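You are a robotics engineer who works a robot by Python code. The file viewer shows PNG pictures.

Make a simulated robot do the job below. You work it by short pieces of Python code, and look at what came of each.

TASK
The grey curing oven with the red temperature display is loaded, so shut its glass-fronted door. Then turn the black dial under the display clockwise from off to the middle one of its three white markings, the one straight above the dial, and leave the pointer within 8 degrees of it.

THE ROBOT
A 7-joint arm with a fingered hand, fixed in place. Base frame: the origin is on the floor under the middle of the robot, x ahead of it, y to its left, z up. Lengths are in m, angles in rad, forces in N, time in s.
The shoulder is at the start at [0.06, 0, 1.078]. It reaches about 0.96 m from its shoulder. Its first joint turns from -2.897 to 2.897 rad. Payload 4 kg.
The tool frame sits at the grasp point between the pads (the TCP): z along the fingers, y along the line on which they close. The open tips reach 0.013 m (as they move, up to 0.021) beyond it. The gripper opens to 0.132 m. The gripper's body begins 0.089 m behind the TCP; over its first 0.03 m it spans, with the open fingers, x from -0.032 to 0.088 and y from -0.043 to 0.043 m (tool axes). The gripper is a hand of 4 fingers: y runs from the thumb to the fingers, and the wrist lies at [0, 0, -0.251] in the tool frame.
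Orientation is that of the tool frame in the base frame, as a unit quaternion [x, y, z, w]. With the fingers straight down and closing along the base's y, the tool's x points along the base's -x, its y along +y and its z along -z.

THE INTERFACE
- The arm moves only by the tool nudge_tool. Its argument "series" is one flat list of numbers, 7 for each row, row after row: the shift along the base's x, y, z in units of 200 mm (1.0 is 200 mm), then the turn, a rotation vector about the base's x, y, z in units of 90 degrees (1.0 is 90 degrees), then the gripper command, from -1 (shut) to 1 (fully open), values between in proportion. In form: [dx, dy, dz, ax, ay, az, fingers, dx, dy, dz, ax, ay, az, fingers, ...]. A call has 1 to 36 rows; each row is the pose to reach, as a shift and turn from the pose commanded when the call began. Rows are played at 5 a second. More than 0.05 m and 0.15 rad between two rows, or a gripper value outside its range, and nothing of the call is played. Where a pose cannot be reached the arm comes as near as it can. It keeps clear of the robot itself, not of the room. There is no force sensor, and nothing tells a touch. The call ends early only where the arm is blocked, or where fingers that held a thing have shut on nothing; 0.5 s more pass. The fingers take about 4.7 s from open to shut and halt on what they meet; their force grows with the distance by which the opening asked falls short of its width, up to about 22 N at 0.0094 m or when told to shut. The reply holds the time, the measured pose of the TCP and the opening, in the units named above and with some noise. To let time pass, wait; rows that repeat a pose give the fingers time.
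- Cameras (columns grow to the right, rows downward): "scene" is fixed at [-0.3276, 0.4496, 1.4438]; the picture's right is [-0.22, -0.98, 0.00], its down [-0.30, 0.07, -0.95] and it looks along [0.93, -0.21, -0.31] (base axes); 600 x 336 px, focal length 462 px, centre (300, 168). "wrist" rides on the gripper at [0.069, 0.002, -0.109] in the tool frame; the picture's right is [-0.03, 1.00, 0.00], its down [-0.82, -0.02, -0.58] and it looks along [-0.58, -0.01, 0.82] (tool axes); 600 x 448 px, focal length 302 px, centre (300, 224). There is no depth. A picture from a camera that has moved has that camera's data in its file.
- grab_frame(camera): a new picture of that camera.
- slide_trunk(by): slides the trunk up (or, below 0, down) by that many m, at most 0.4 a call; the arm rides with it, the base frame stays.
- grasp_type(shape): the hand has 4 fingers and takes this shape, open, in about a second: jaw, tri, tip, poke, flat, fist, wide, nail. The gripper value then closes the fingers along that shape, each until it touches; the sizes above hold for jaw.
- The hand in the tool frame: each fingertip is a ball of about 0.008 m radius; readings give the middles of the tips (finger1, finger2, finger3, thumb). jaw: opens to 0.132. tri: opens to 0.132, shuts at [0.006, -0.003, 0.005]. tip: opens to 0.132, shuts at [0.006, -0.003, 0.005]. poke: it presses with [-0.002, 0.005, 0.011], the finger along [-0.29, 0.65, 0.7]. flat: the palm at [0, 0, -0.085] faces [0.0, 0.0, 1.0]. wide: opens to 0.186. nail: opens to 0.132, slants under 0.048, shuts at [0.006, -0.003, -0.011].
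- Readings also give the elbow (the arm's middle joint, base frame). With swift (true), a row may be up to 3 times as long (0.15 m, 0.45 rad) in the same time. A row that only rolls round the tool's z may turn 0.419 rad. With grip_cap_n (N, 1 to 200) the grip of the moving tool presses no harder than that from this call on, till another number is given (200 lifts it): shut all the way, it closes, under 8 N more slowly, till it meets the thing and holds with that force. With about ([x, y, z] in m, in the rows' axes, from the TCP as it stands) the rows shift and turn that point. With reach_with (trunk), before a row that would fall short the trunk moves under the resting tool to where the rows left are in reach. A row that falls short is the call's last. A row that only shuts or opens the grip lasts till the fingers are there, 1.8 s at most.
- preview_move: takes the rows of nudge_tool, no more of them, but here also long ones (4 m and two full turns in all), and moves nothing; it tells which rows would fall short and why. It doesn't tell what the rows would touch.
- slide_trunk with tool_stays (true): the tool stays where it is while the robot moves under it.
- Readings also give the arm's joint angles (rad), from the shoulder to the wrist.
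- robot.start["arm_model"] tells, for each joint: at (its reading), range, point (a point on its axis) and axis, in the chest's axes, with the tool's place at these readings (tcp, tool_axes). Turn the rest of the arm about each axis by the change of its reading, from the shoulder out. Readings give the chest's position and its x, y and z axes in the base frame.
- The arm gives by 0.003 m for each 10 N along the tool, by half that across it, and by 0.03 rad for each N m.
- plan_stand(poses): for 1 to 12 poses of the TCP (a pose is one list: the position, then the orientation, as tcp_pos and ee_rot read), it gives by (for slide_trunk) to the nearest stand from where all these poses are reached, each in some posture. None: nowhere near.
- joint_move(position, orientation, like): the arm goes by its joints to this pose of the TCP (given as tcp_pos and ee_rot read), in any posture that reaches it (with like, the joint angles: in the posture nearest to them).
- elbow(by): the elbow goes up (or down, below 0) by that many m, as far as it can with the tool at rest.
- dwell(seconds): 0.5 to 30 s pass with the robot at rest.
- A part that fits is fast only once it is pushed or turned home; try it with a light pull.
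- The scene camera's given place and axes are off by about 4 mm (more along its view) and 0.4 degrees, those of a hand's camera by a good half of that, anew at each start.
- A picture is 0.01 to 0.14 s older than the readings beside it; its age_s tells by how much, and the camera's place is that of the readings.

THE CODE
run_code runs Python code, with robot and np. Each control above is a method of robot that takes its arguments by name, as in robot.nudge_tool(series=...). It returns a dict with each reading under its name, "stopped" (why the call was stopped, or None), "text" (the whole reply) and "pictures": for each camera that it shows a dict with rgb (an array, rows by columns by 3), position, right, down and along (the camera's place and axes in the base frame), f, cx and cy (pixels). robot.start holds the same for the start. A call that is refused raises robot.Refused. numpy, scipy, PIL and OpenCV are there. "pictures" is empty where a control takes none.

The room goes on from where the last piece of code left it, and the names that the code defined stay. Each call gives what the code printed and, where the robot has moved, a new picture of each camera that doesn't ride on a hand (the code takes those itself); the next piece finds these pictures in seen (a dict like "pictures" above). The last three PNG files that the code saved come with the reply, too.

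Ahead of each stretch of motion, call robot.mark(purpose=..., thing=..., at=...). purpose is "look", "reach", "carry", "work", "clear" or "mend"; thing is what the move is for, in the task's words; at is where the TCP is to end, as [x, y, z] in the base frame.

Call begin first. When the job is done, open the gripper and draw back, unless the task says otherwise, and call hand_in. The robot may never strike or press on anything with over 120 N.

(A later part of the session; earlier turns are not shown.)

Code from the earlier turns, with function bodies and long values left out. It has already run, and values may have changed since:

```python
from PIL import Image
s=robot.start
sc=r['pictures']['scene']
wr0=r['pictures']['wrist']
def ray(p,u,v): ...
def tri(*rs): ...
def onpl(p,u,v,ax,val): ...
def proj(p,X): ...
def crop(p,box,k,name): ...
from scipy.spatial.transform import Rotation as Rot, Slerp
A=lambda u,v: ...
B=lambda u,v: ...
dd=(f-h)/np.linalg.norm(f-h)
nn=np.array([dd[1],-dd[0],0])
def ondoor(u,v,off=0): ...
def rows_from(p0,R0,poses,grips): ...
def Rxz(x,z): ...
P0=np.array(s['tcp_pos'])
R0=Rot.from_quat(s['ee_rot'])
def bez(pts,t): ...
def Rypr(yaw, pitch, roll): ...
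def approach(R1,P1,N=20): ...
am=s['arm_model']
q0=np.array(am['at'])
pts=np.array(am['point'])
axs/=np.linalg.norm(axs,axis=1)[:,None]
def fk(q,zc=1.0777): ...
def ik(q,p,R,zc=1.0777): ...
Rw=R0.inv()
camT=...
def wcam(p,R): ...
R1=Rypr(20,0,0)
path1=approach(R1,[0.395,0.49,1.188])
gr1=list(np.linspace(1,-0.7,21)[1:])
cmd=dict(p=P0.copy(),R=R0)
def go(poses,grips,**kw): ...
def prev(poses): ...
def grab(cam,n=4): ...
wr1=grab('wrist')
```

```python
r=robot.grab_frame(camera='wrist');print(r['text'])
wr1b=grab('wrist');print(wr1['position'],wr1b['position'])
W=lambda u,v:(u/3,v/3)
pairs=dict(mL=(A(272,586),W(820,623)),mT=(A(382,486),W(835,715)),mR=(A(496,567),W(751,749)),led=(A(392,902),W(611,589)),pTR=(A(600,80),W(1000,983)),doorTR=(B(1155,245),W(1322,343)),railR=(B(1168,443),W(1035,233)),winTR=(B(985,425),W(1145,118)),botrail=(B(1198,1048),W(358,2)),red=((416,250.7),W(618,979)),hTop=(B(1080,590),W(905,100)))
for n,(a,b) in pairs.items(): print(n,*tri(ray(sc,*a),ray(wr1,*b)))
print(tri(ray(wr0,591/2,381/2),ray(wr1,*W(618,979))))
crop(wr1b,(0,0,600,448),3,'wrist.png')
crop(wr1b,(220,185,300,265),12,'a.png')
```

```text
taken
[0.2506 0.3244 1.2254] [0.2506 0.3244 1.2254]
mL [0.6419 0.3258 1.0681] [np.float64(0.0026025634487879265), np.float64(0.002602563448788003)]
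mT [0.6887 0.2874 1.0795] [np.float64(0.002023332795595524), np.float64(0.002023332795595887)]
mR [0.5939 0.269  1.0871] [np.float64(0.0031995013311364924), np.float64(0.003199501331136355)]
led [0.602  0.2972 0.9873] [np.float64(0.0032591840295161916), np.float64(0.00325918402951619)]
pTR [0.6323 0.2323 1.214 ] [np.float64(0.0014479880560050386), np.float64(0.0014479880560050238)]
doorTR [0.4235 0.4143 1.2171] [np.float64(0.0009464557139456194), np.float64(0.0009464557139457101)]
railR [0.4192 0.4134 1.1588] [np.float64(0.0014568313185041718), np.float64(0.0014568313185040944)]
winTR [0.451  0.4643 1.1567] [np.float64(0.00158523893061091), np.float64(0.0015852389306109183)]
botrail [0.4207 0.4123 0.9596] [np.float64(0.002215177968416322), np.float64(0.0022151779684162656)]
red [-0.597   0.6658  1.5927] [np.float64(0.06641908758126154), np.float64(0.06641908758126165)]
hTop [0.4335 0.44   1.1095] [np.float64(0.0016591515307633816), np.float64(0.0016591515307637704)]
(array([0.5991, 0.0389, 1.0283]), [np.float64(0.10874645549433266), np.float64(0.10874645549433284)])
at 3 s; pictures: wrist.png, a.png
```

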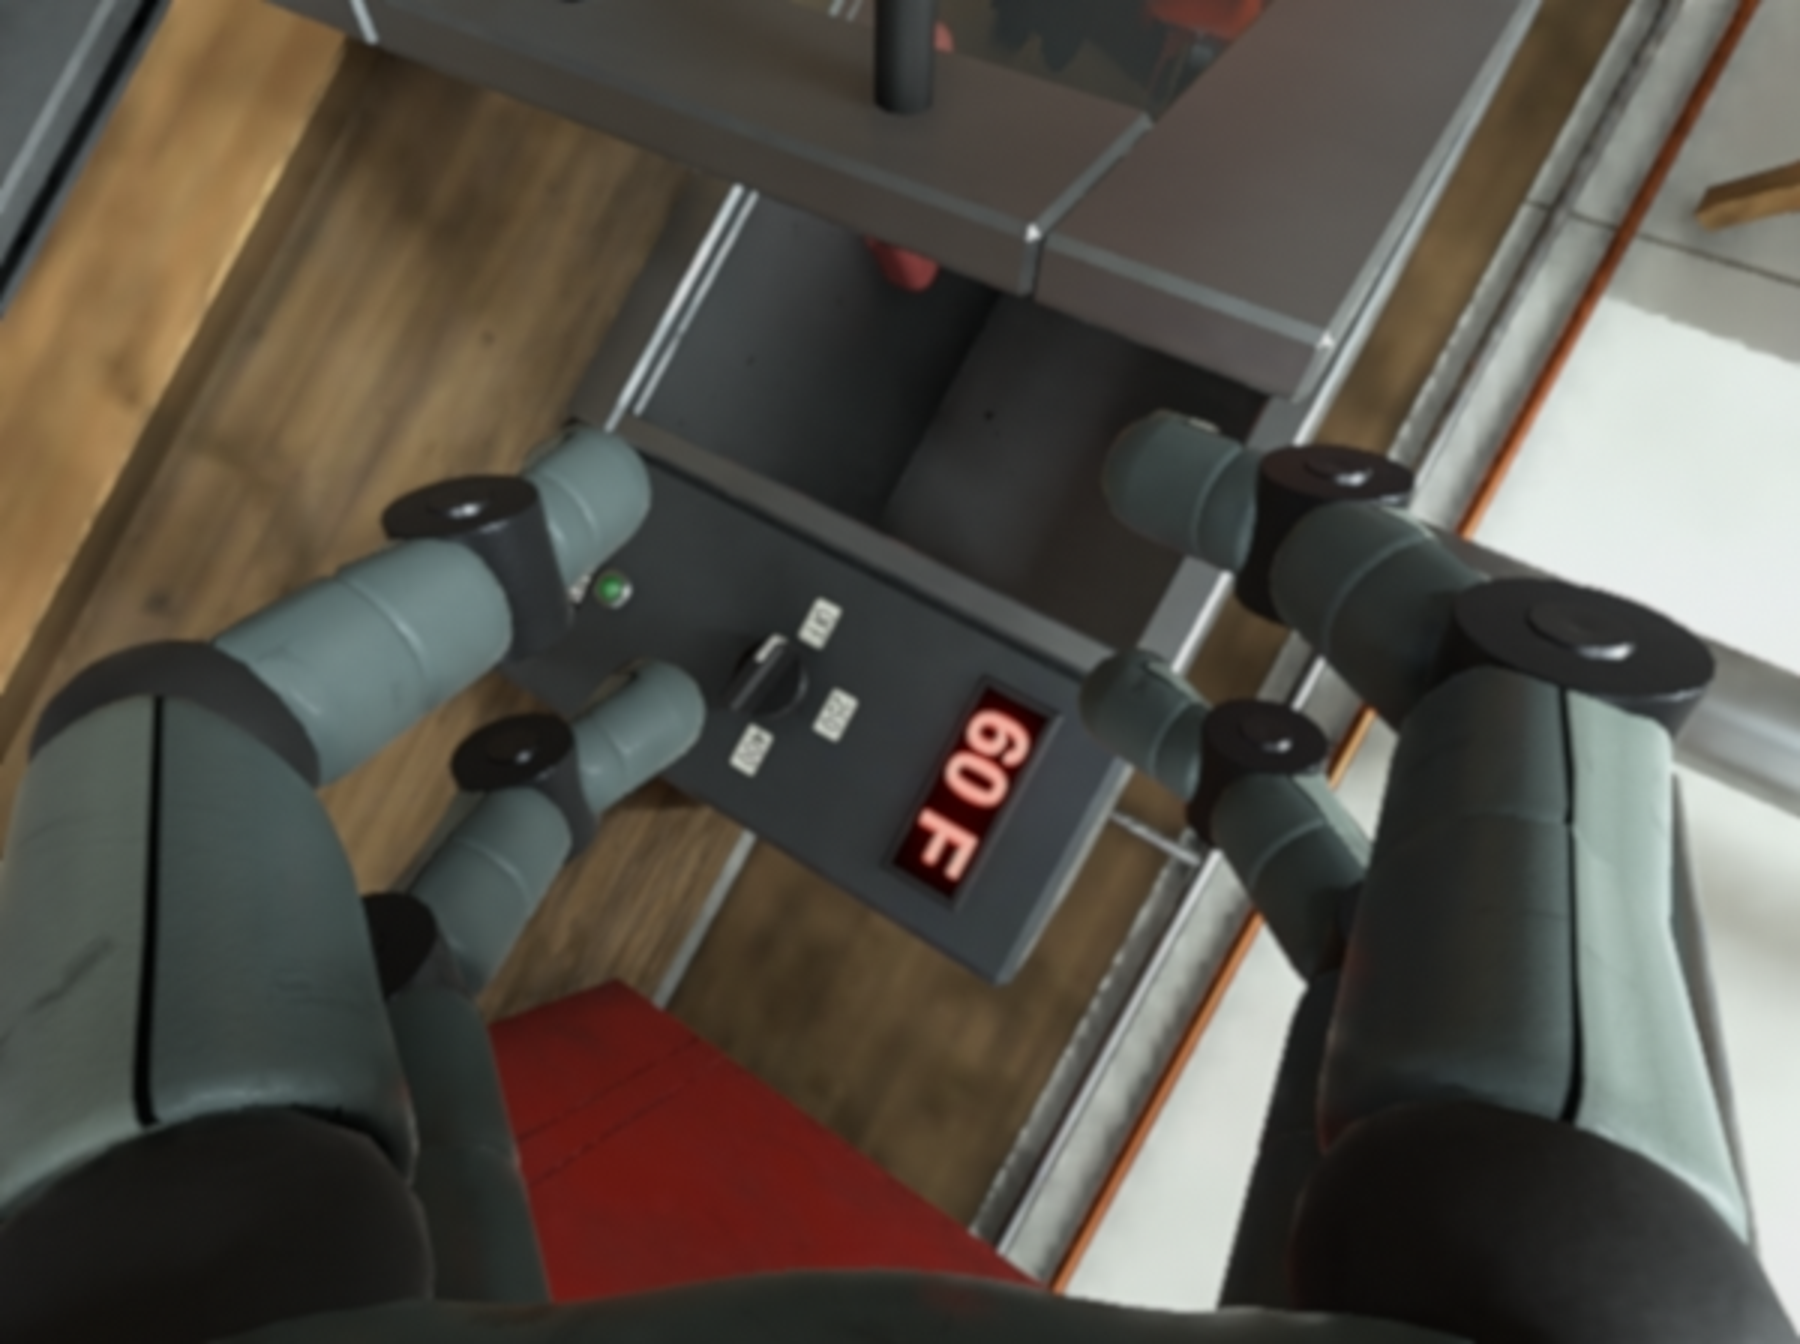

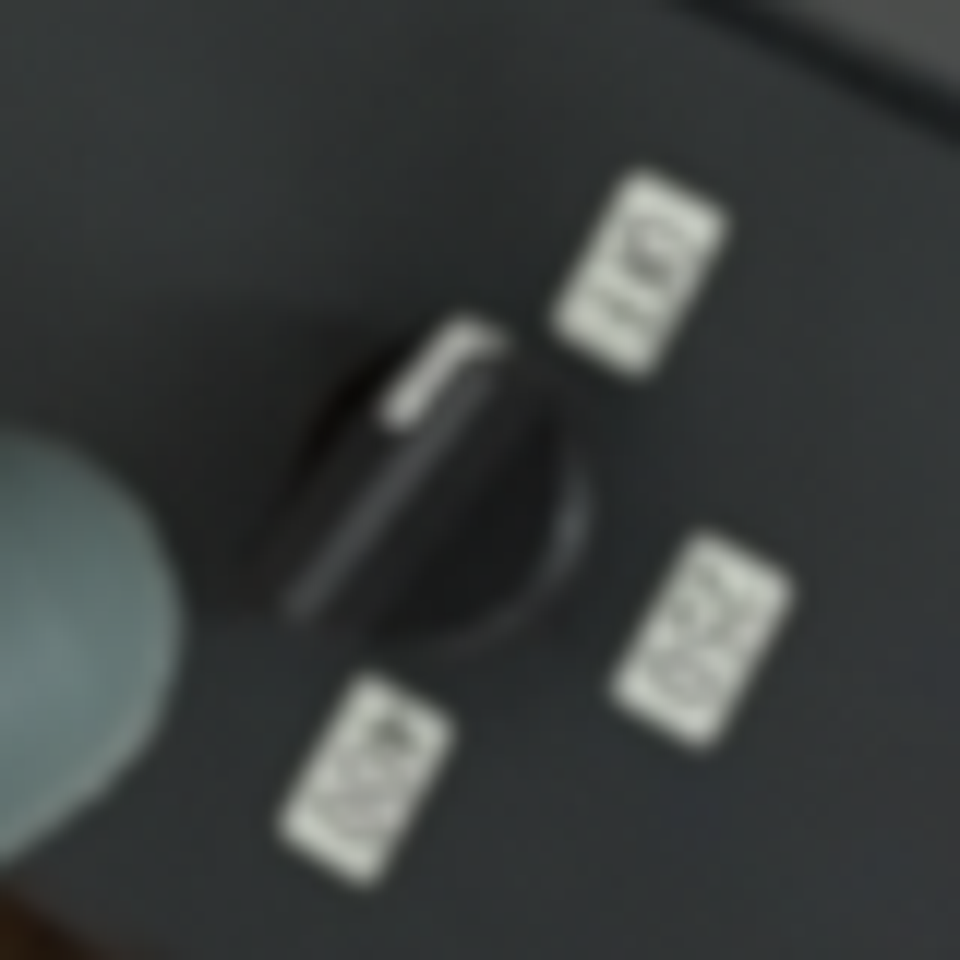

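```python
for x in (0.62,0.626,0.632,0.638,0.644):
    Ps=np.array([onpl(sc,*pairs[n][0],0,x) for n in('mL','mT','mR','led','pTR')]);Pw=np.array([onpl(wr1,*pairs[n][1],0,x) for n in('mL','mT','mR','led','pTR')])
    print(x,(Pw-Ps)[:,1:].T.round(4).tolist())
a=onpl(wr1,*W(1035,233),2,1.158);b=onpl(wr1,*W(1028,296),2,1.158);print(a,b,np.linalg.norm(a-b))
# thickness by the edge plane
E=np.array([0.422,0.4135,1.2])
def onplane(p,u,v,X,n):
    o,d=ray(p,u,v);return o+d*((X-o)@n)/(d@n)
for uv in [(1322,335),(1295,400),(1035,225),(1028,296),(700,110),(680,160)]:
    X=onplane(wr1,*W(*uv),E,dd);print(X,(X-E)@nn)
print('base of body',onpl(wr1,*W(570,415),2,0.903),onpl(wr1,*W(690,175),2,0.903))
H=np.array([0.622,0.737,1.188])
def doorpose(th,yaw,sr=0.33):
    t=np.radians(th);d=np.array([-np.sin(t),-np.cos(t),0]);n=np.array([d[1],-d[0],0])
    R=Rypr(yaw,0,0)
    return H+d*sr+n*(0.010+0.008)-R.apply([-0.018,0,0.005]),R
for th in (34,30,20,10,0):print(th,doorpose(th,20*min(1,th/30))[0])
print(np.degrees(np.arctan2(H[0]-E[0],H[1]-E[1])))
```

```text
0.62 [[-0.0039, -0.0045, -0.004, -0.0047, -0.0027], [-0.005, -0.0054, -0.0058, -0.0069, -0.0029]]
0.626 [[-0.0031, -0.004, -0.0039, -0.0042, -0.0028], [-0.0051, -0.0053, -0.0059, -0.0081, -0.0017]]
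0.632 [[-0.0023, -0.0036, -0.0037, -0.0038, -0.003], [-0.0053, -0.0052, -0.0061, -0.0092, -0.0004]]
0.638 [[-0.0015, -0.0031, -0.0036, -0.0033, -0.0031], [-0.0054, -0.0051, -0.0062, -0.0104, 0.0008]]
0.644 [[-0.0007, -0.0026, -0.0034, -0.0029, -0.0032], [-0.0056, -0.005, -0.0064, -0.0115, 0.0021]]
[0.4174 0.4127 1.158 ] [0.4307 0.4066 1.158 ] 0.014674622015205748
[0.4202 0.4145 1.2158] 0.0020371550346218246
[0.433  0.4074 1.2164] -0.012585644014696232
[0.4191 0.4151 1.1565] 0.003292185948460066
[0.4328 0.4075 1.1572] -0.012335356705994975
[0.4202 0.4145 1.0707] 0.0020910399572063674
[0.4323 0.4078 1.0614] -0.01181391303764598
base of body [0.6238 0.3572 0.903 ] [0.6183 0.4879 0.903 ]
34 [0.4117 0.4887 1.188 ]
30 [0.4306 0.4754 1.188 ]
20 [0.4832 0.4494 1.188 ]
10 [0.5399 0.4324 1.188 ]
0 [0.599 0.425 1.188]
31.725932764717943
at 3 s; pictures: none, as the robot has not moved
```

```python
pc,_=doorpose(32,20)
sl2=Slerp([0,1],Rot.concatenate([cmd['R'],R1]))
ps=[(bez([cmd['p'],[0.368,0.43,1.189],[0.375,0.505,1.188],pc],(i+1)/10),sl2(min(1,(i+1)/8))) for i in range(10)]
gs=list(np.linspace(gr1[12],-0.7,8)[1:])+[-0.7]*3
ths=[30.5,29,27,24.5,22,19.5,17,14.5,12,9.5,7.5,5.5,4,2.8,2.0]
arc=[doorpose(t,20*min(1,t/30)) for t in ths]
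prev(ps+arc)
pv=robot.preview_move(series=rows_from(cmd['p'],cmd['R'],ps+arc,[0]*25))
if pv['text'].startswith('every'):
    r=go(ps,gs)
    if np.linalg.norm(np.array(r['tcp_pos'])-cmd['p'])<0.009 and not r['stopped']:
        robot.mark(purpose='work',thing='glass-fronted oven door',at=[0.599,0.425,1.188])
        r=go(arc,[-0.7]*len(arc))
    wr2=grab('wrist');crop(wr2,(0,0,600,448),3,'wrist.png')
    sc2=grab('scene');crop(sc2,(0,60,400,336),4,'scene.png')
```

```text
every row is in reach
t: 6.8
tcp_pos: [0.4211, 0.4821, 1.1872]
ee_rot: [0.405, 0.579, 0.58, 0.404]
gripper_width: 0.02
shape: jaw
fingertips: [[0.0185, 0.0168, 0.0049], [-0.0181, 0.0176, 0.0049], [-0.0177, -0.0184, 0.005], [0.0184, -0.0177, 0.0049]]
joint angles: [-0.478, 0.579, 1.009, 2.046, 0.881, -1.52, -0.871]
elbow: [0.241, 0.1294, 1.3757]
joints allow a turn about the tool's z of: [4.538, -2.269]
trunk travel left (down, up): [-0.523, 0.067]
chest position: [-0.0001, -0.0, 1.0782]
chest axes: [[1.0, 0.0, 0.0], [0.0, 1.0, -0.0001], [0.0, 0.0001, 1.0]]
stopped None err [ 0.0001  0.0002 -0.0008] [0.1129 0.0199 0.1687]
t: 10.2
tcp_pos: [0.5878, 0.4233, 1.1871]
ee_rot: [0.495, 0.507, 0.503, 0.495]
gripper_width: 0.02
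shape: jaw
fingertips: [[0.0185, 0.0168, 0.0049], [-0.0181, 0.0176, 0.0049], [-0.0177, -0.0184, 0.005], [0.0184, -0.0177, 0.0049]]
joint angles: [-0.396, 0.717, 0.859, 1.719, 0.885, -1.484, -1.005]
elbow: [0.2918, 0.1256, 1.3392]
joints allow a turn about the tool's z of: [5.411, -2.094]
trunk travel left (down, up): [-0.523, 0.067]
chest position: [-0.0, -0.0, 1.0774]
chest axes: [[1.0, 0.0, -0.0001], [0.0, 1.0, -0.0001], [0.0001, 0.0001, 1.0]]
stopped None err [ 0.0007 -0.0024 -0.0009] [-0.2318  0.2265 -0.1875]
at 10 s; pictures: scene, wrist.png, scene.png
```

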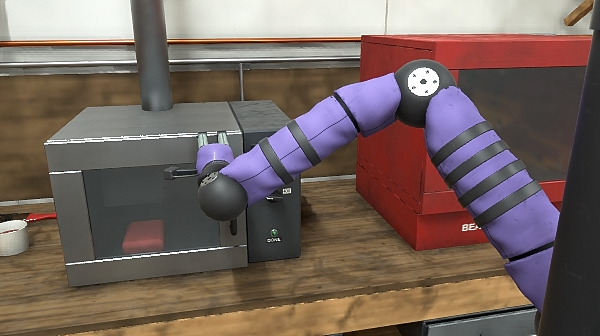

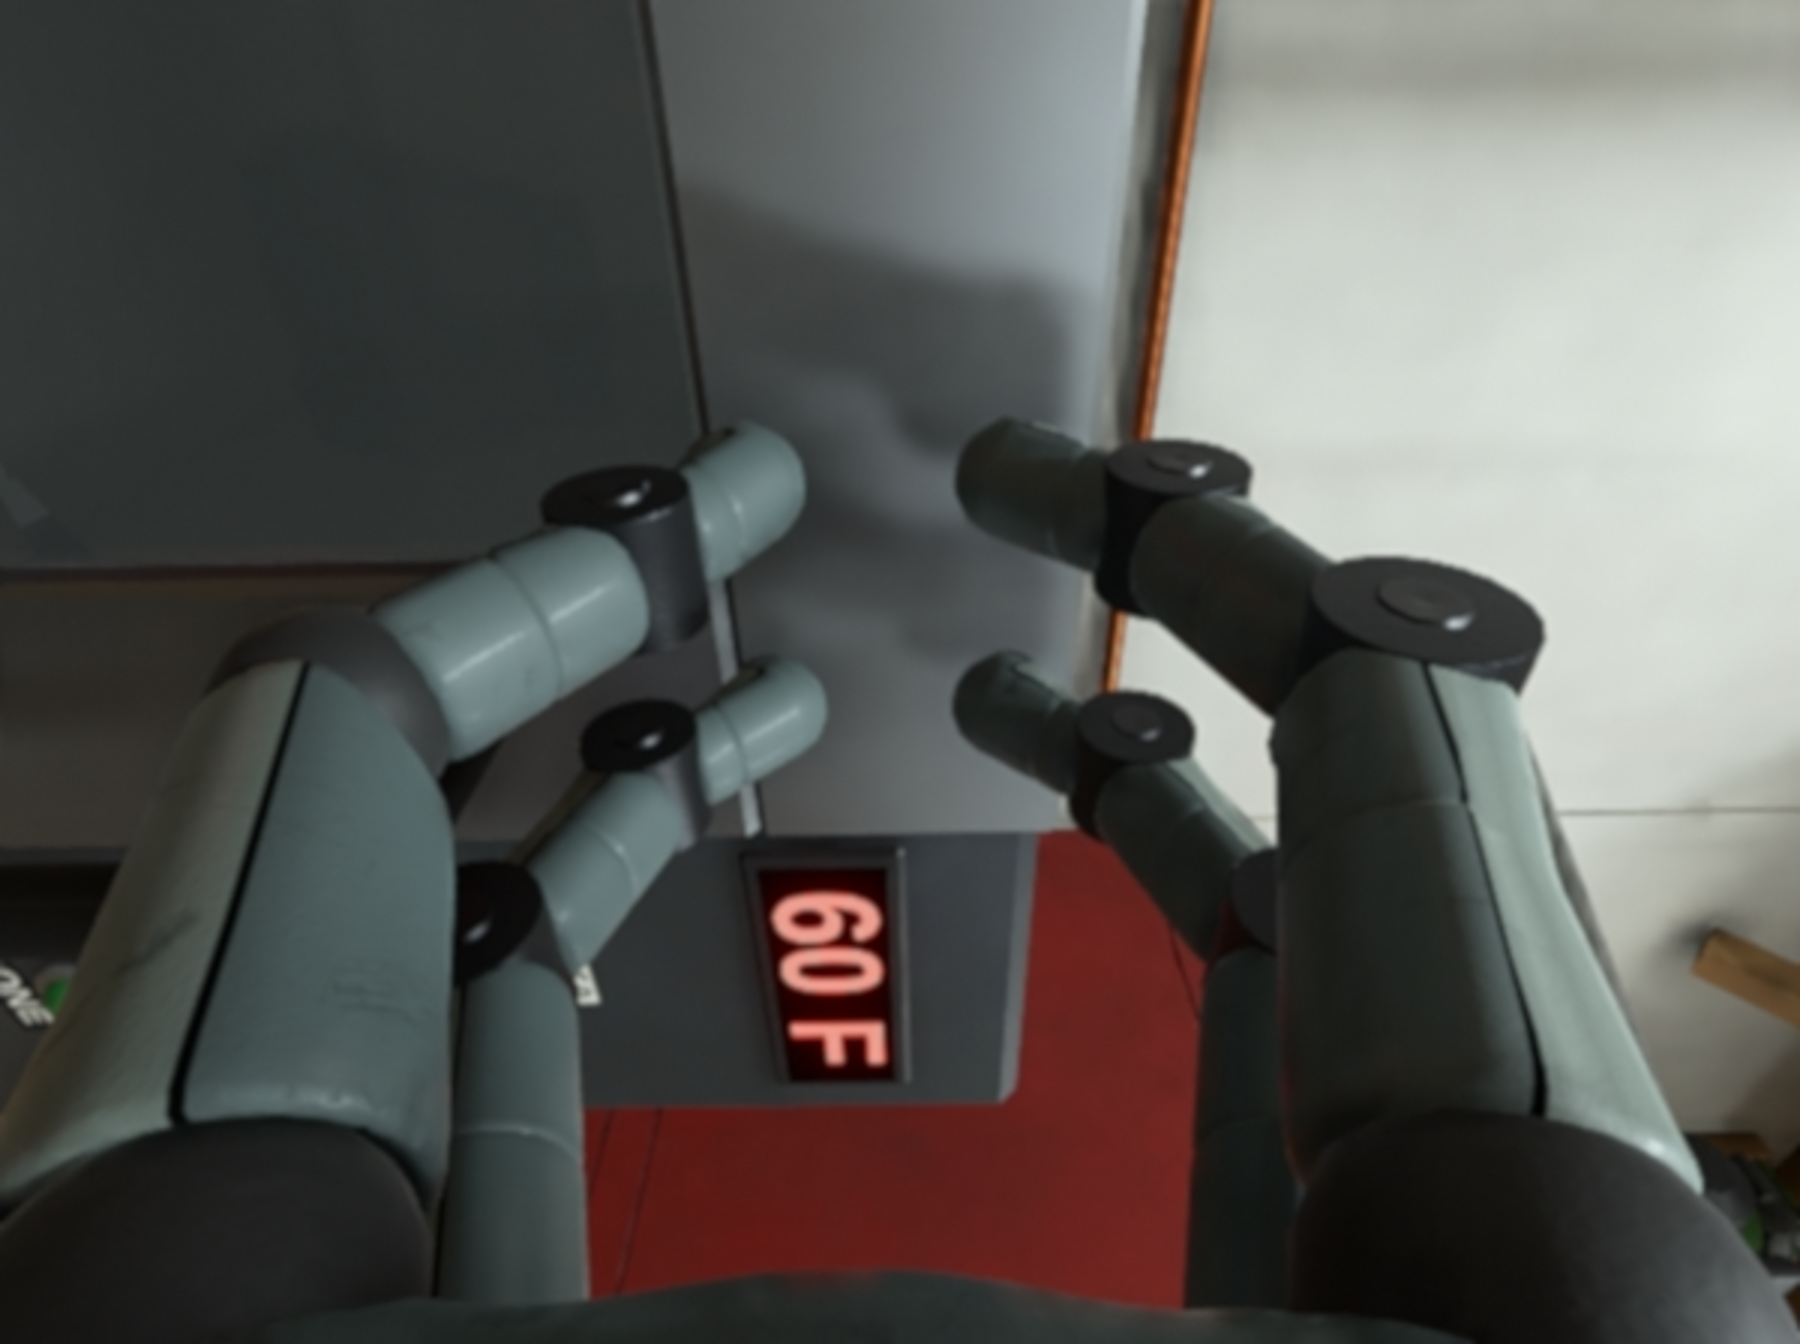

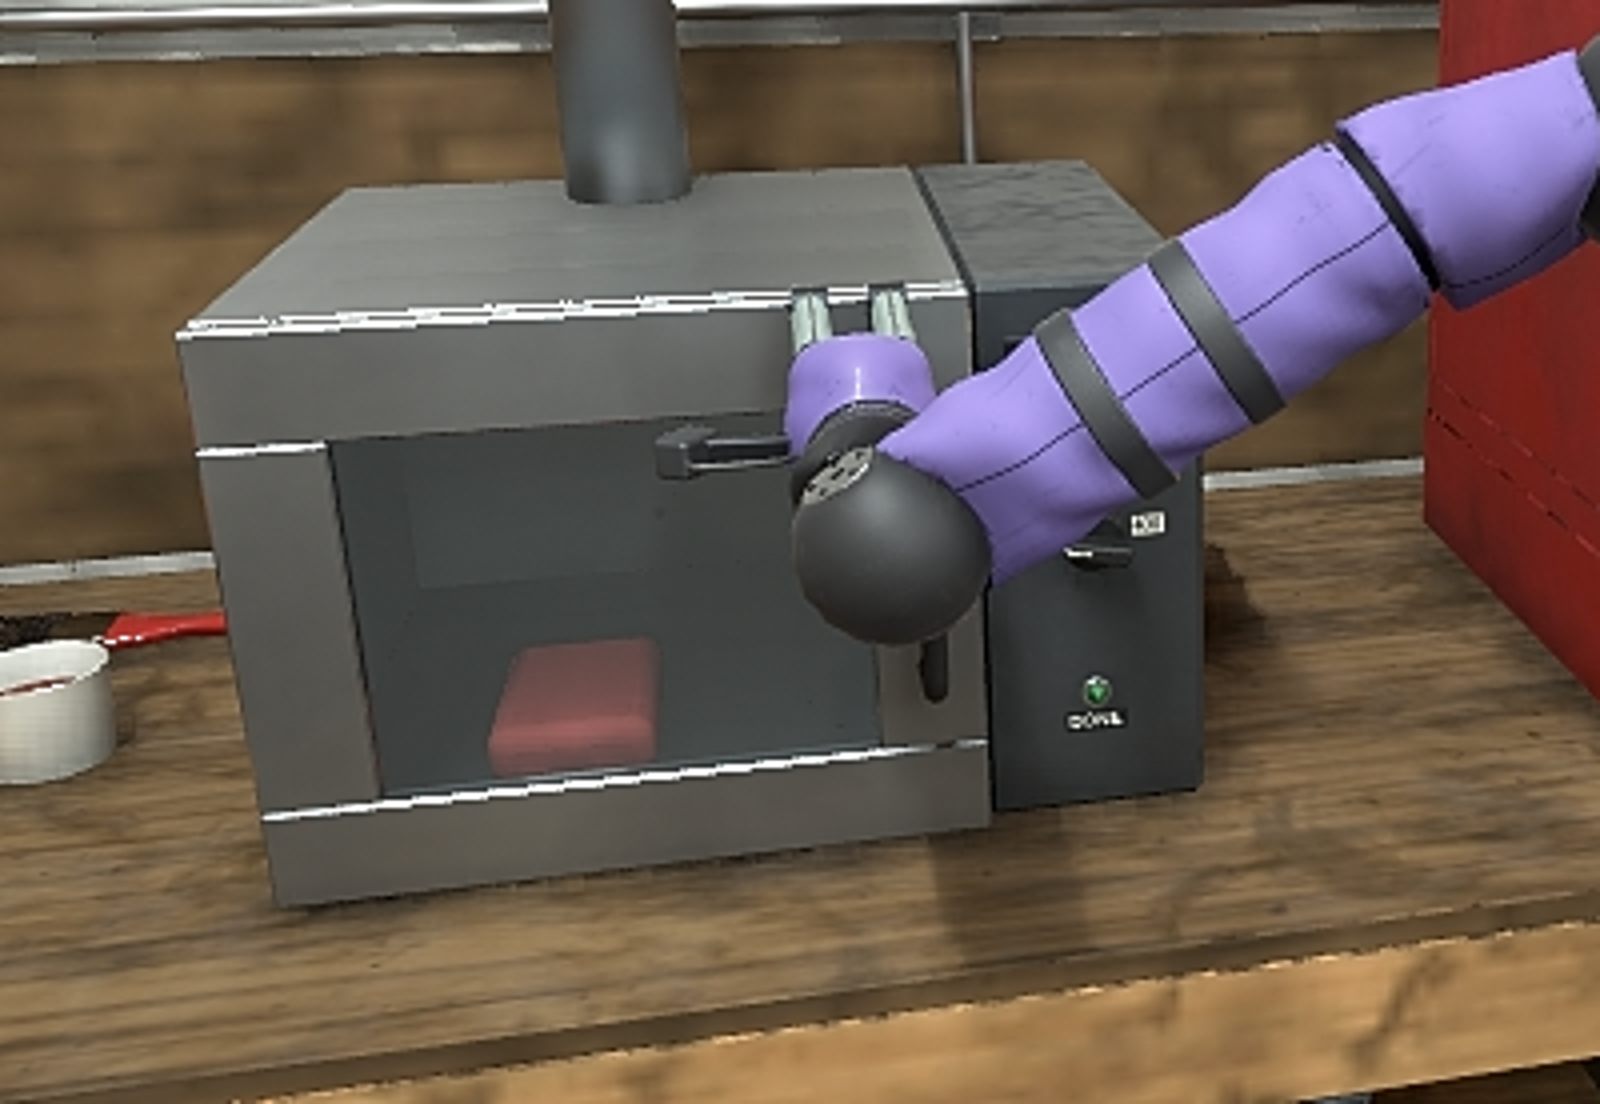

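```python
print({k:v for k,v in wr2.items() if k!='rgb'})
# panel points in two wrist views
pp=dict(pTR=(W(997,982),W(1001,1102)),dispTL=(W(1050,718),W(886,868)),dispBL=(W(988,686),W(758,869)),dispTR=(W(949,898),W(893,1081)),dispBR=(W(892,864),W(790,1081)))
for n,(a,b) in pp.items():print(n,*tri(ray(wr1,*a),ray(wr2,*b)))
C=lambda u,v:(u/4,60+v/4)
print('door TR',tri(ray(sc2,*C(968,294)),ray(wr2,*W(1062,828))))
for uv in [(757,835),(730,580),(700,380),(648,0)]:print('rail',onpl(wr2,*W(*uv),2,1.157))
for uv in [(1062,828),(1100,400),(1143,0)]:print('top',onpl(wr2,*W(*uv),2,1.2165))
for uv in [(1062,828),(757,835),(0,850)]:print('edge',onpl(wr2,*W(*uv),1,0.36))
print('door bottom',onpl(sc2,*C(275,908),2,0.903),onpl(sc2,*C(990,826),2,0.903),'panel',onpl(sc2,*C(995,812),2,0.903),onpl(sc2,*C(1200,789),2,0.903))
crop(sc2,(35,125,145,150),14,'a.png');crop(sc2,(145,122,255,147),14,'b.png');crop(sc2,(205,235,305,280),14,'c.png')
```

```text
{'position': array([0.4779, 0.4923, 1.1885]), 'right': array([ 0.0015, -0.0241,  0.9997]), 'down': array([-0.5614, -0.8273, -0.0191]), 'along': array([ 0.8276, -0.5612, -0.0147]), 'f': 301.9, 'cx': 300.0, 'cy': 224.0, 'age_s': 0.033}
pTR [0.6314 0.2307 1.2126] [np.float64(6.892850786701187e-05), np.float64(6.892850786675237e-05)]
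dispTL [0.6272 0.3359 1.1812] [np.float64(6.060484530470197e-05), np.float64(6.060484530462144e-05)]
dispBL [0.6278 0.3356 1.1515] [np.float64(0.0003062819672259849), np.float64(0.0003062819672262592)]
dispTR [0.6262 0.2508 1.1802] [np.float64(0.0002664547018759143), np.float64(0.00026645470187570004)]
dispBR [0.6271 0.2502 1.1515] [np.float64(0.0005670141705360782), np.float64(0.0005670141705366525)]
door TR (array([0.6123, 0.362 , 1.218 ]), [np.float64(0.00013299433062458735), np.float64(0.0001329943306249793)])
rail [0.6079 0.3659 1.157 ]
rail [0.6169 0.418  1.157 ]
rail [0.6164 0.4526 1.157 ]
rail [0.6185 0.499  1.157 ]
top [0.6052 0.369  1.2165]
top [0.6096 0.4503 1.2165]
top [0.6081 0.4971 1.2165]
edge [0.6145 0.36   1.2186]
edge [0.614  0.36   1.1555]
edge [0.6132 0.36   0.9972]
door bottom [0.6148 0.7409 0.903 ] [0.6169 0.361  0.903 ] panel [0.6323 0.3563 0.903 ] [0.6327 0.2337 0.903 ]
at 10 s; pictures: a.png, b.png, c.png
```

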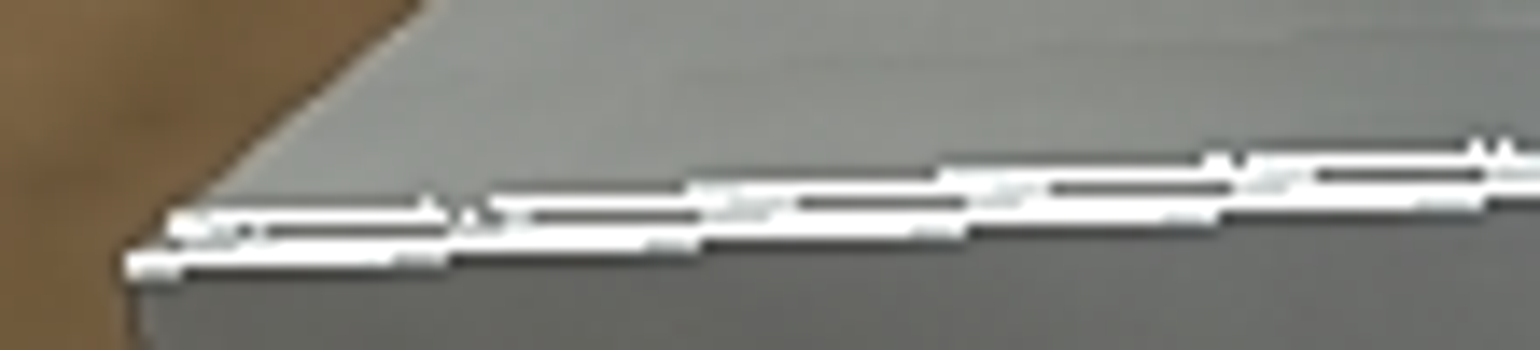

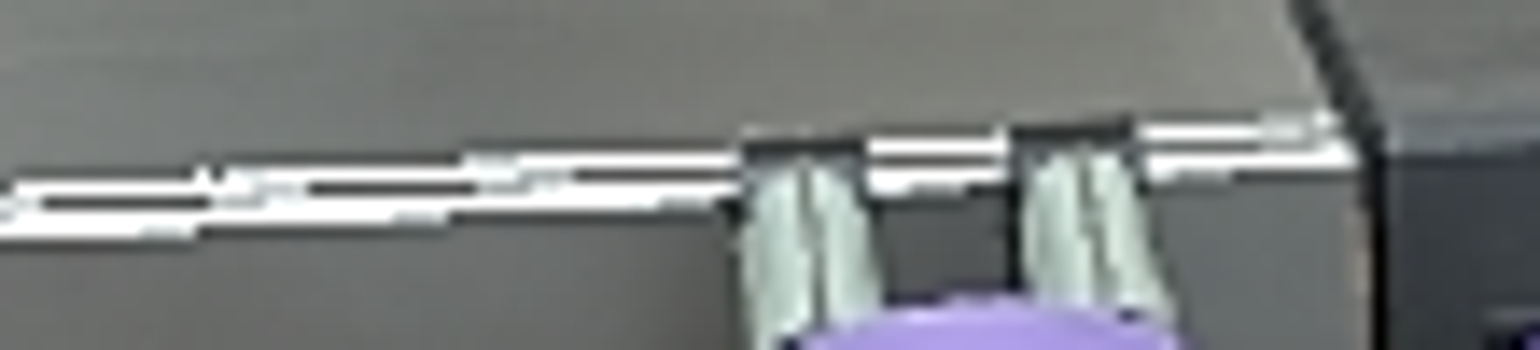

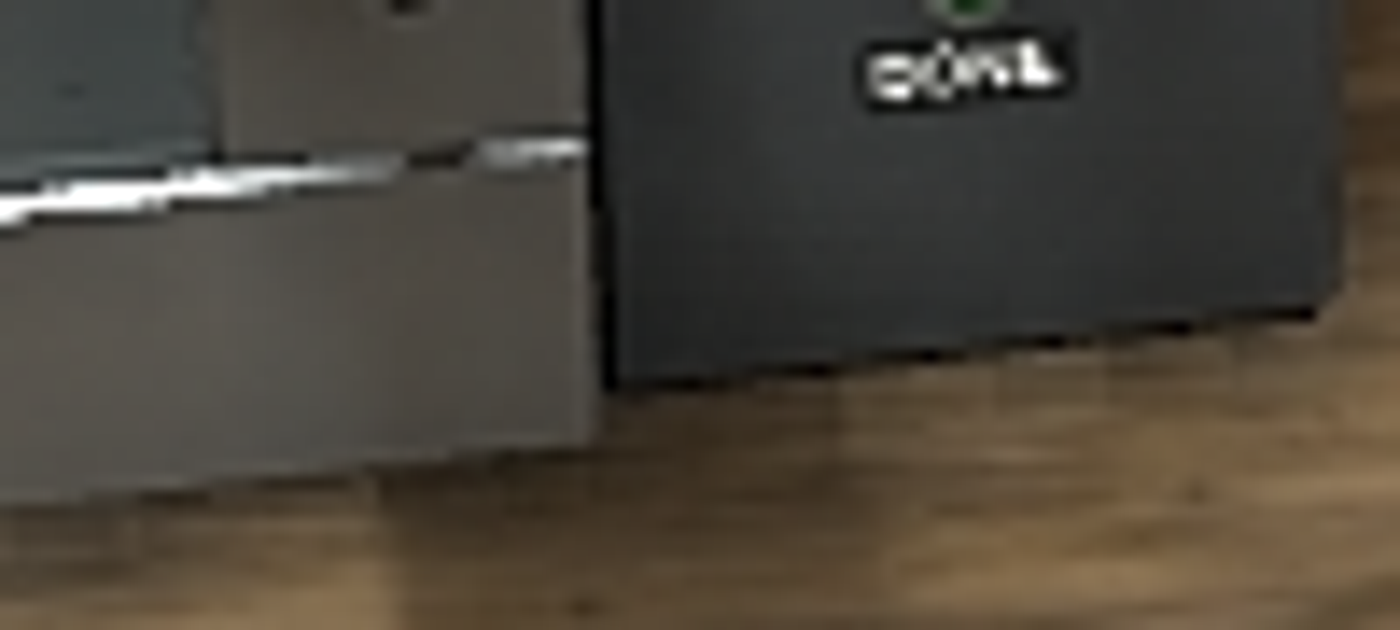

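```python
D=lambda u,v:(220+u/12,185+v/12)
for n,uv in dict(off=D(640,273),m250=D(703,640),m400=D(367,779)).items():print(n,onpl(wr1,*uv,0,0.6285))
for x in (0.598,0.603,0.608,0.613):
    print(x,[onpl(wr1,*D(*uv),0,x)[1:].round(4) for uv in [(395,418),(468,328),(295,608),(480,380)]])
K=np.array([0.0,0.2925,1.0665])
Rg=Rypr(0,0,10)
sl3=Slerp([0,1],Rot.concatenate([cmd['R'],Rg]))
ease=lambda t:0.5-0.5*np.cos(np.pi*t)
pre=np.array([0.56,K[1],K[2]])
p3=[(bez([cmd['p'],[0.535,0.41,1.188],[0.53,0.29,1.12],pre],ease((i+1)/12)),sl3(ease((i+1)/12))) for i in range(12)]
g=np.array([0.608,K[1],K[2]])
prev(p3+[(g,Rg)]+[(g,Rypr(0,0,a)) for a in (30,50,70,90,100)]+[(g-[d,0,0],Rypr(0,0,92)) for d in (0.03,0.06,0.09,0.12)])
```

```text
off [0.6285 0.3252 1.0709]
m250 [0.6285 0.293  1.098 ]
m400 [0.6285 0.2607 1.0709]
0.598 [array([0.2997, 1.0669]), array([0.3116, 1.0693]), array([0.2773, 1.0671]), array([0.3075, 1.0733])]
0.603 [array([0.2993, 1.0646]), array([0.3114, 1.0671]), array([0.2766, 1.0649]), array([0.3072, 1.0711])]
0.608 [array([0.299 , 1.0623]), array([0.3112, 1.0648]), array([0.2759, 1.0626]), array([0.307 , 1.0689])]
0.613 [array([0.2986, 1.06  ]), array([0.311 , 1.0626]), array([0.2752, 1.0603]), array([0.3067, 1.0667])]
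every row is in reach
at 10 s; pictures: scene
```

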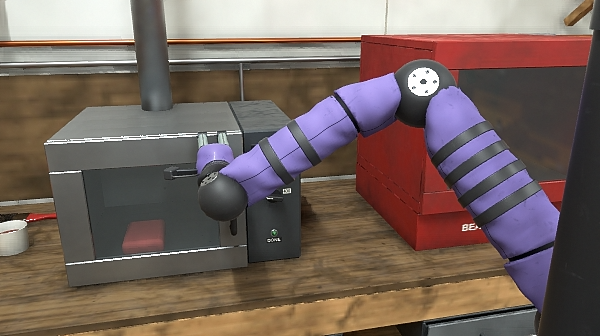

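```python
K=np.array([0.0,0.293,1.0655]);pre=np.array([0.562,K[1],K[2]])
p3=[(bez([cmd['p'],[0.535,0.41,1.188],[0.53,0.29,1.12],pre],ease((i+1)/12)),sl3(ease((i+1)/12))) for i in range(12)]
robot.mark(purpose='reach',thing='black dial',at=[0.606,0.293,1.0655])
r=go(p3,list(np.linspace(-0.7,-0.27,13)[1:]))
wr3=grab('wrist');crop(wr3,(0,0,600,448),3,'wrist.png')
print({k:v for k,v in wr3.items() if k!='rgb'})
def cropb(p,box,k,name,gam=0.55):
    q=dict(p);q['rgb']=(255*(p['rgb']/255.)**gam).astype(np.uint8);crop(q,box,k,name)
cropb(wr3,(220,90,380,240),8,'a.png')
```

```text
t: 13.1
tcp_pos: [0.5618, 0.294, 1.0672]
ee_rot: [0.543, 0.454, 0.541, 0.454]
gripper_width: 0.0476
shape: jaw
fingertips: [[0.0178, 0.0324, 0.0046], [-0.0186, 0.0316, 0.0058], [-0.0179, -0.0317, 0.0061], [0.0177, -0.0319, 0.0055]]
joint angles: [-0.215, 0.771, 0.799, 2.199, 0.717, -1.698, -0.431]
elbow: [0.3227, 0.0824, 1.3242]
joints allow a turn about the tool's z of: [4.014, -2.793]
trunk travel left (down, up): [-0.523, 0.067]
chest position: [0.0002, 0.0001, 1.0779]
chest axes: [[1.0, 0.0, -0.0003], [0.0, 1.0, -0.0002], [0.0003, 0.0002, 1.0]]
stopped None err [-0.0002  0.001   0.0017] [ 0.0983  0.1242 -0.1042]
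{'position': array([0.4528, 0.3625, 1.0786]), 'right': array([ 0.0023, -0.2003,  0.9797]), 'down': array([-0.5799, -0.7984, -0.1619]), 'along': array([ 0.8147, -0.5677, -0.118 ]), 'f': 301.9, 'cx': 300.0, 'cy': 224.0, 'age_s': 0.026}
at 13 s; pictures: scene, wrist.png, a.png
```

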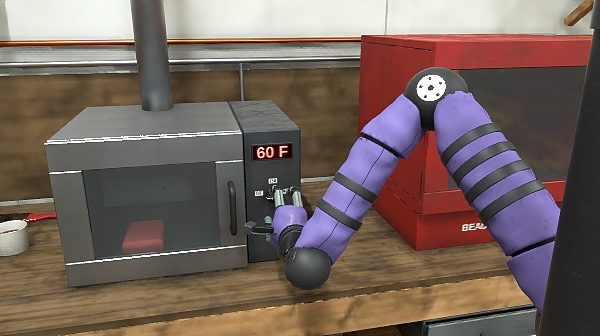

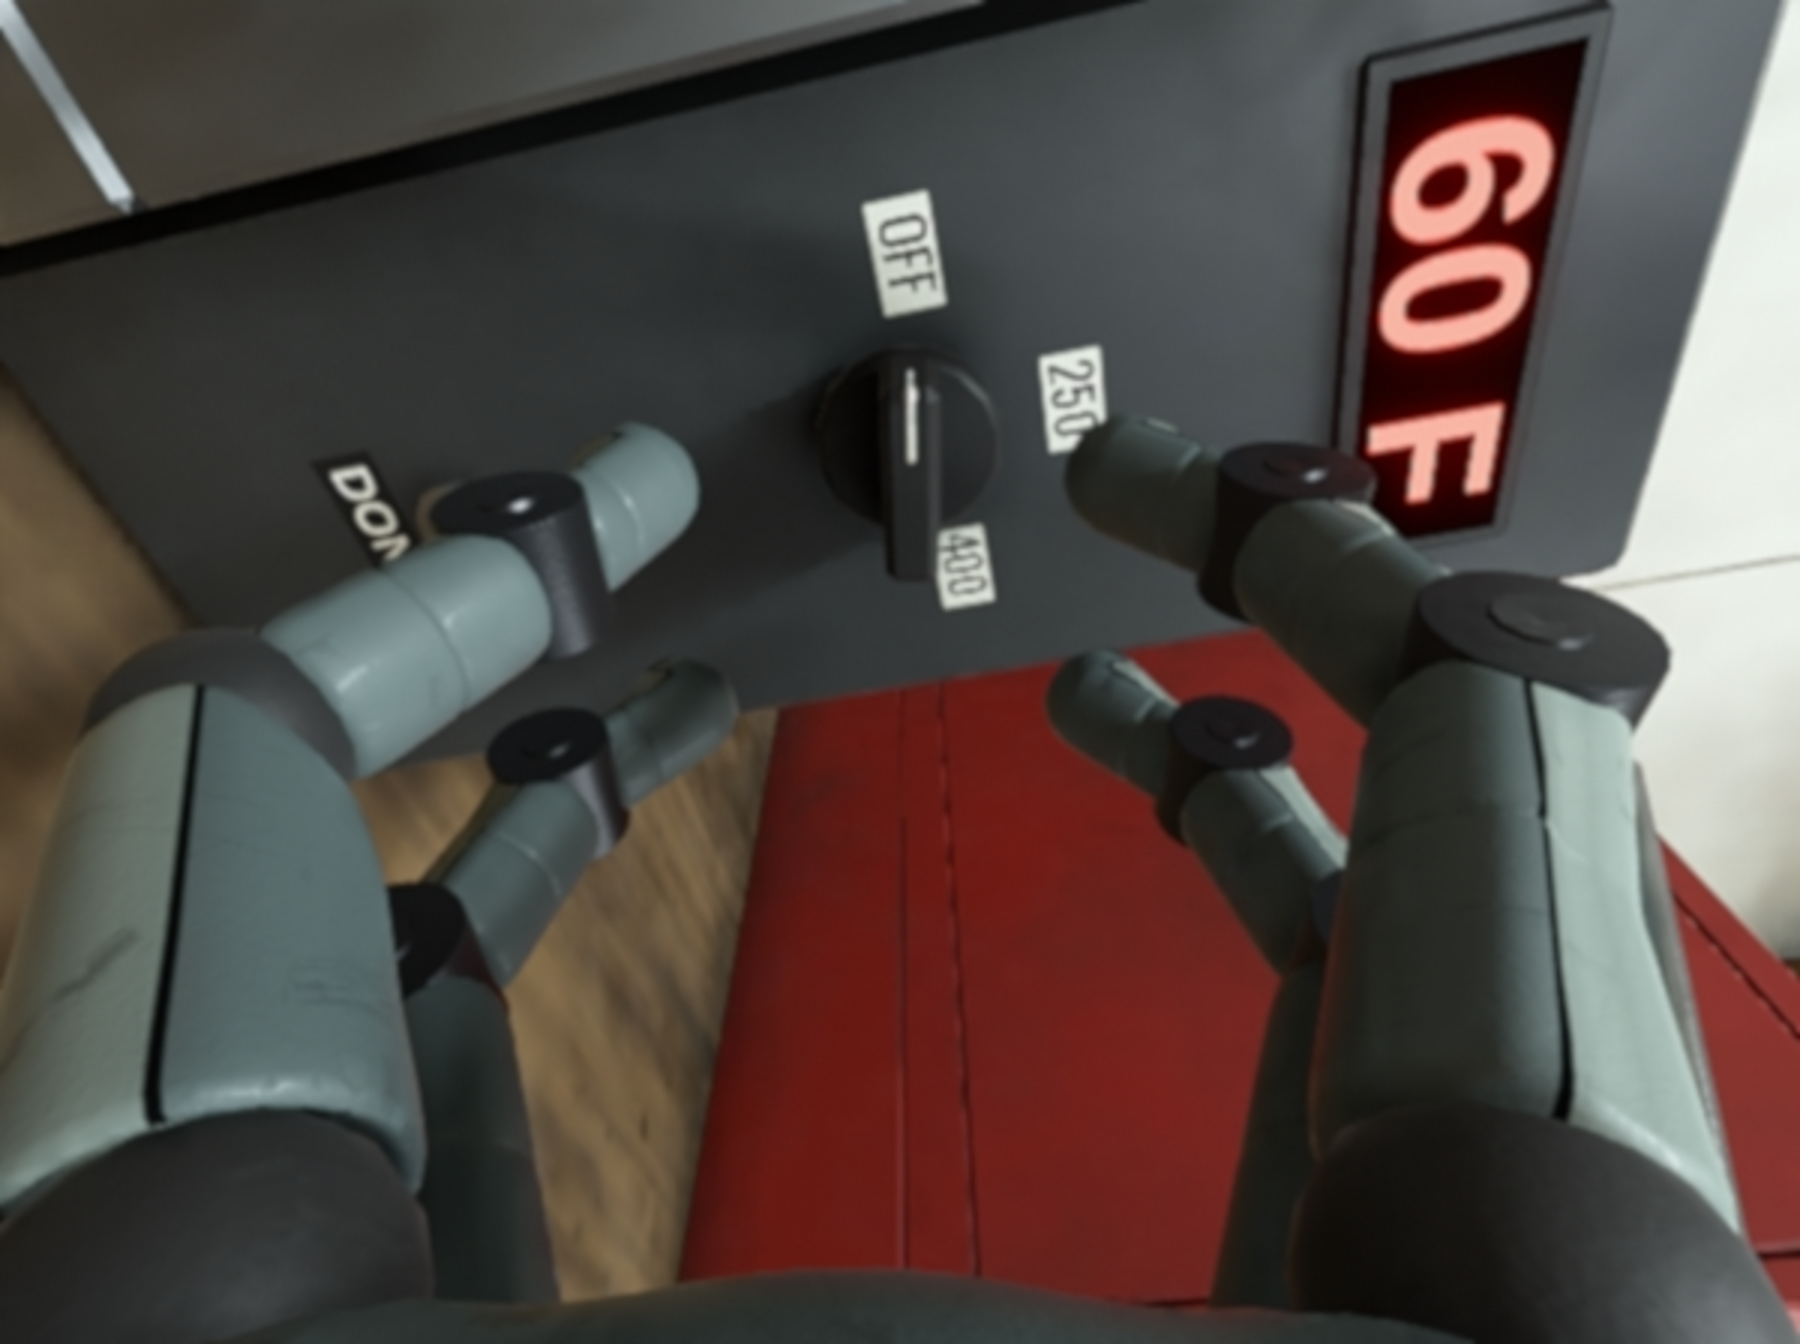

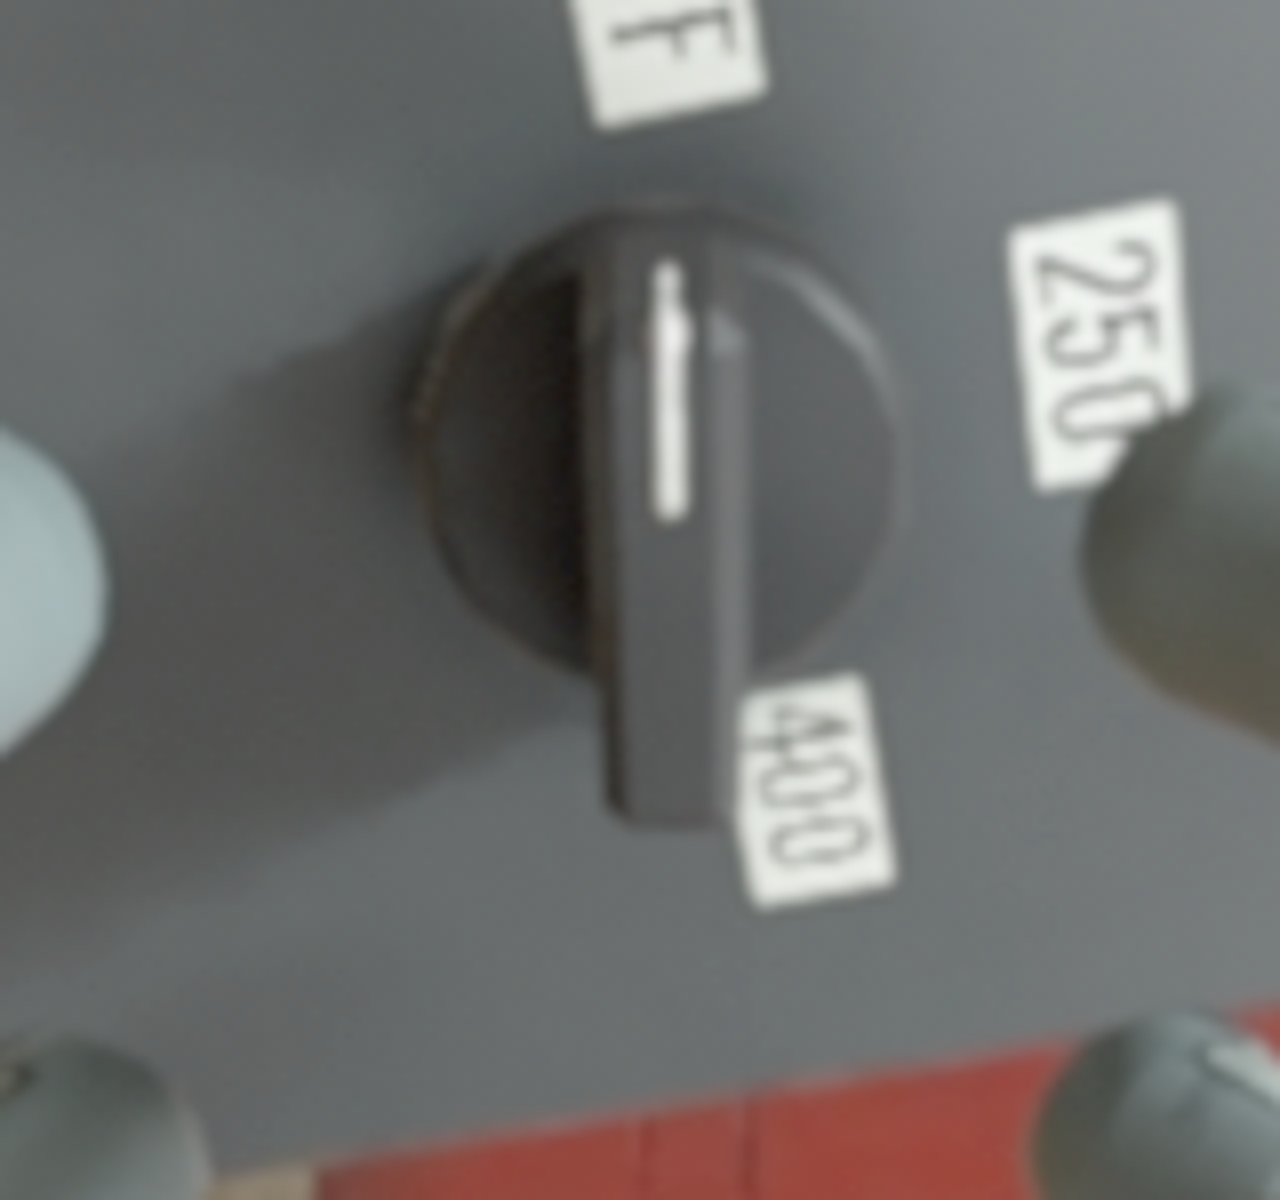

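```python
F=lambda u,v:(220+u/8,90+v/8)
print('off',tri(ray(wr1,*D(640,273)),ray(wr3,*W(905,256))))
print('250',tri(ray(wr1,*D(703,640)),ray(wr3,*F(1102,349))))
print('400',tri(ray(wr1,*D(367,779)),ray(wr3,*F(808,793))))
print('ptr in',tri(ray(wr1,*D(388,425)),ray(wr3,*F(671,520))))
print('ptr out',tri(ray(wr1,*D(468,322)),ray(wr3,*F(670,312))))
for n,uv in dict(dispTL=W(1590,38),dispBL=W(1390,82),dispTR=W(1494,524)).items():print(n,tri(ray(wr1,*pp[n][0]),ray(wr2,*pp[n][1]),ray(wr3,*uv)))
for n,uv in dict(off=W(905,256),m250=F(1102,349),m400=F(808,793)).items():print(n,onpl(wr3,*uv,0,0.629))
for x in (0.598,0.602,0.606):
    print(x,[onpl(wr3,*F(*uv),0,x)[1:].round(4) for uv in [(670,312),(671,520),(675,828),(598,550),(750,550)]])
for x in (0.618,0.622,0.626):
    print(x,[onpl(wr3,*F(*uv),0,x)[1:].round(4) for uv in [(422,450),(908,450),(665,225),(590,680),(760,680)]])
from PIL import ImageDraw
im=Image.fromarray((255*(wr3['rgb']/255.)**0.6).astype(np.uint8)).crop((180,100,420,280)).resize((1440,1080),Image.BICUBIC);dr=ImageDraw.Draw(im)
Rm=Rot.from_quat(r['ee_rot']);pm=np.array(r['tcp_pos'])
for t in [[0.018,0.032,0.005],[-0.018,0.032,0.005],[-0.018,-0.032,0.005],[0.018,-0.032,0.005]]:
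    X=pm+Rm.apply(t);uv=proj(wr3,X);rad=0.008*301.9/((X-wr3['position'])@wr3['along'])*6
    u,v=(uv-[180,100])*6;dr.ellipse([u-rad,v-rad,u+rad,v+rad],outline='yellow')
im.save('a.png')
```

```text
off (array([0.6304, 0.3272, 1.0713]), [np.float64(0.002294628169625351), np.float64(0.002294628169625608)])
250 (array([0.6304, 0.2946, 1.0987]), [np.float64(0.0021667012359176305), np.float64(0.0021667012359176353)])
400 (array([0.632 , 0.2615, 1.071 ]), [np.float64(0.0018785426938643284), np.float64(0.0018785426938644862)])
ptr in (array([0.6015, 0.2999, 1.0666]), [np.float64(0.0020349047447176965), np.float64(0.0020349047447177286)])
ptr out (array([0.6003, 0.3136, 1.0693]), [np.float64(0.001981531809721391), np.float64(0.0019815318097214036)])
dispTL (array([0.6247, 0.338 , 1.1818]), [np.float64(0.002208094164153818), np.float64(0.0006091786901004238), np.float64(0.0021075593526755994)])
dispBL (array([0.6253, 0.3379, 1.1525]), [np.float64(0.002362217368738574), np.float64(0.000733874063423329), np.float64(0.002298893409023271)])
dispTR (array([0.6244, 0.2533, 1.1811]), [np.float64(0.0023118345191507393), np.float64(0.0006176057617259095), np.float64(0.002436993444063489)])
off [0.629  0.3296 1.0724]
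m250 [0.629  0.2971 1.0996]
m400 [0.629  0.2647 1.0724]
0.598 [array([0.3161, 1.0706]), array([0.3031, 1.0681]), array([0.281 , 1.0641]), array([0.302 , 1.0631]), array([0.3001, 1.0727])]
0.602 [array([0.3148, 1.0704]), array([0.3014, 1.0678]), array([0.2788, 1.0637]), array([0.3003, 1.0627]), array([0.2983, 1.0725])]
0.606 [array([0.3135, 1.0702]), array([0.2998, 1.0675]), array([0.2766, 1.0633]), array([0.2987, 1.0623]), array([0.2966, 1.0723])]
0.618 [array([0.3035, 1.0504]), array([0.2967, 1.0842]), array([0.3155, 1.0703]), array([0.2836, 1.0582]), array([0.2811, 1.0708])]
0.622 [array([0.3021, 1.0497]), array([0.2951, 1.0843]), array([0.3143, 1.0701]), array([0.2817, 1.0577]), array([0.2791, 1.0706])]
0.626 [array([0.3007, 1.049 ]), array([0.2935, 1.0844]), array([0.3132, 1.0699]), array([0.2798, 1.0573]), array([0.2771, 1.0704])]
at 13 s; pictures: a.png
```

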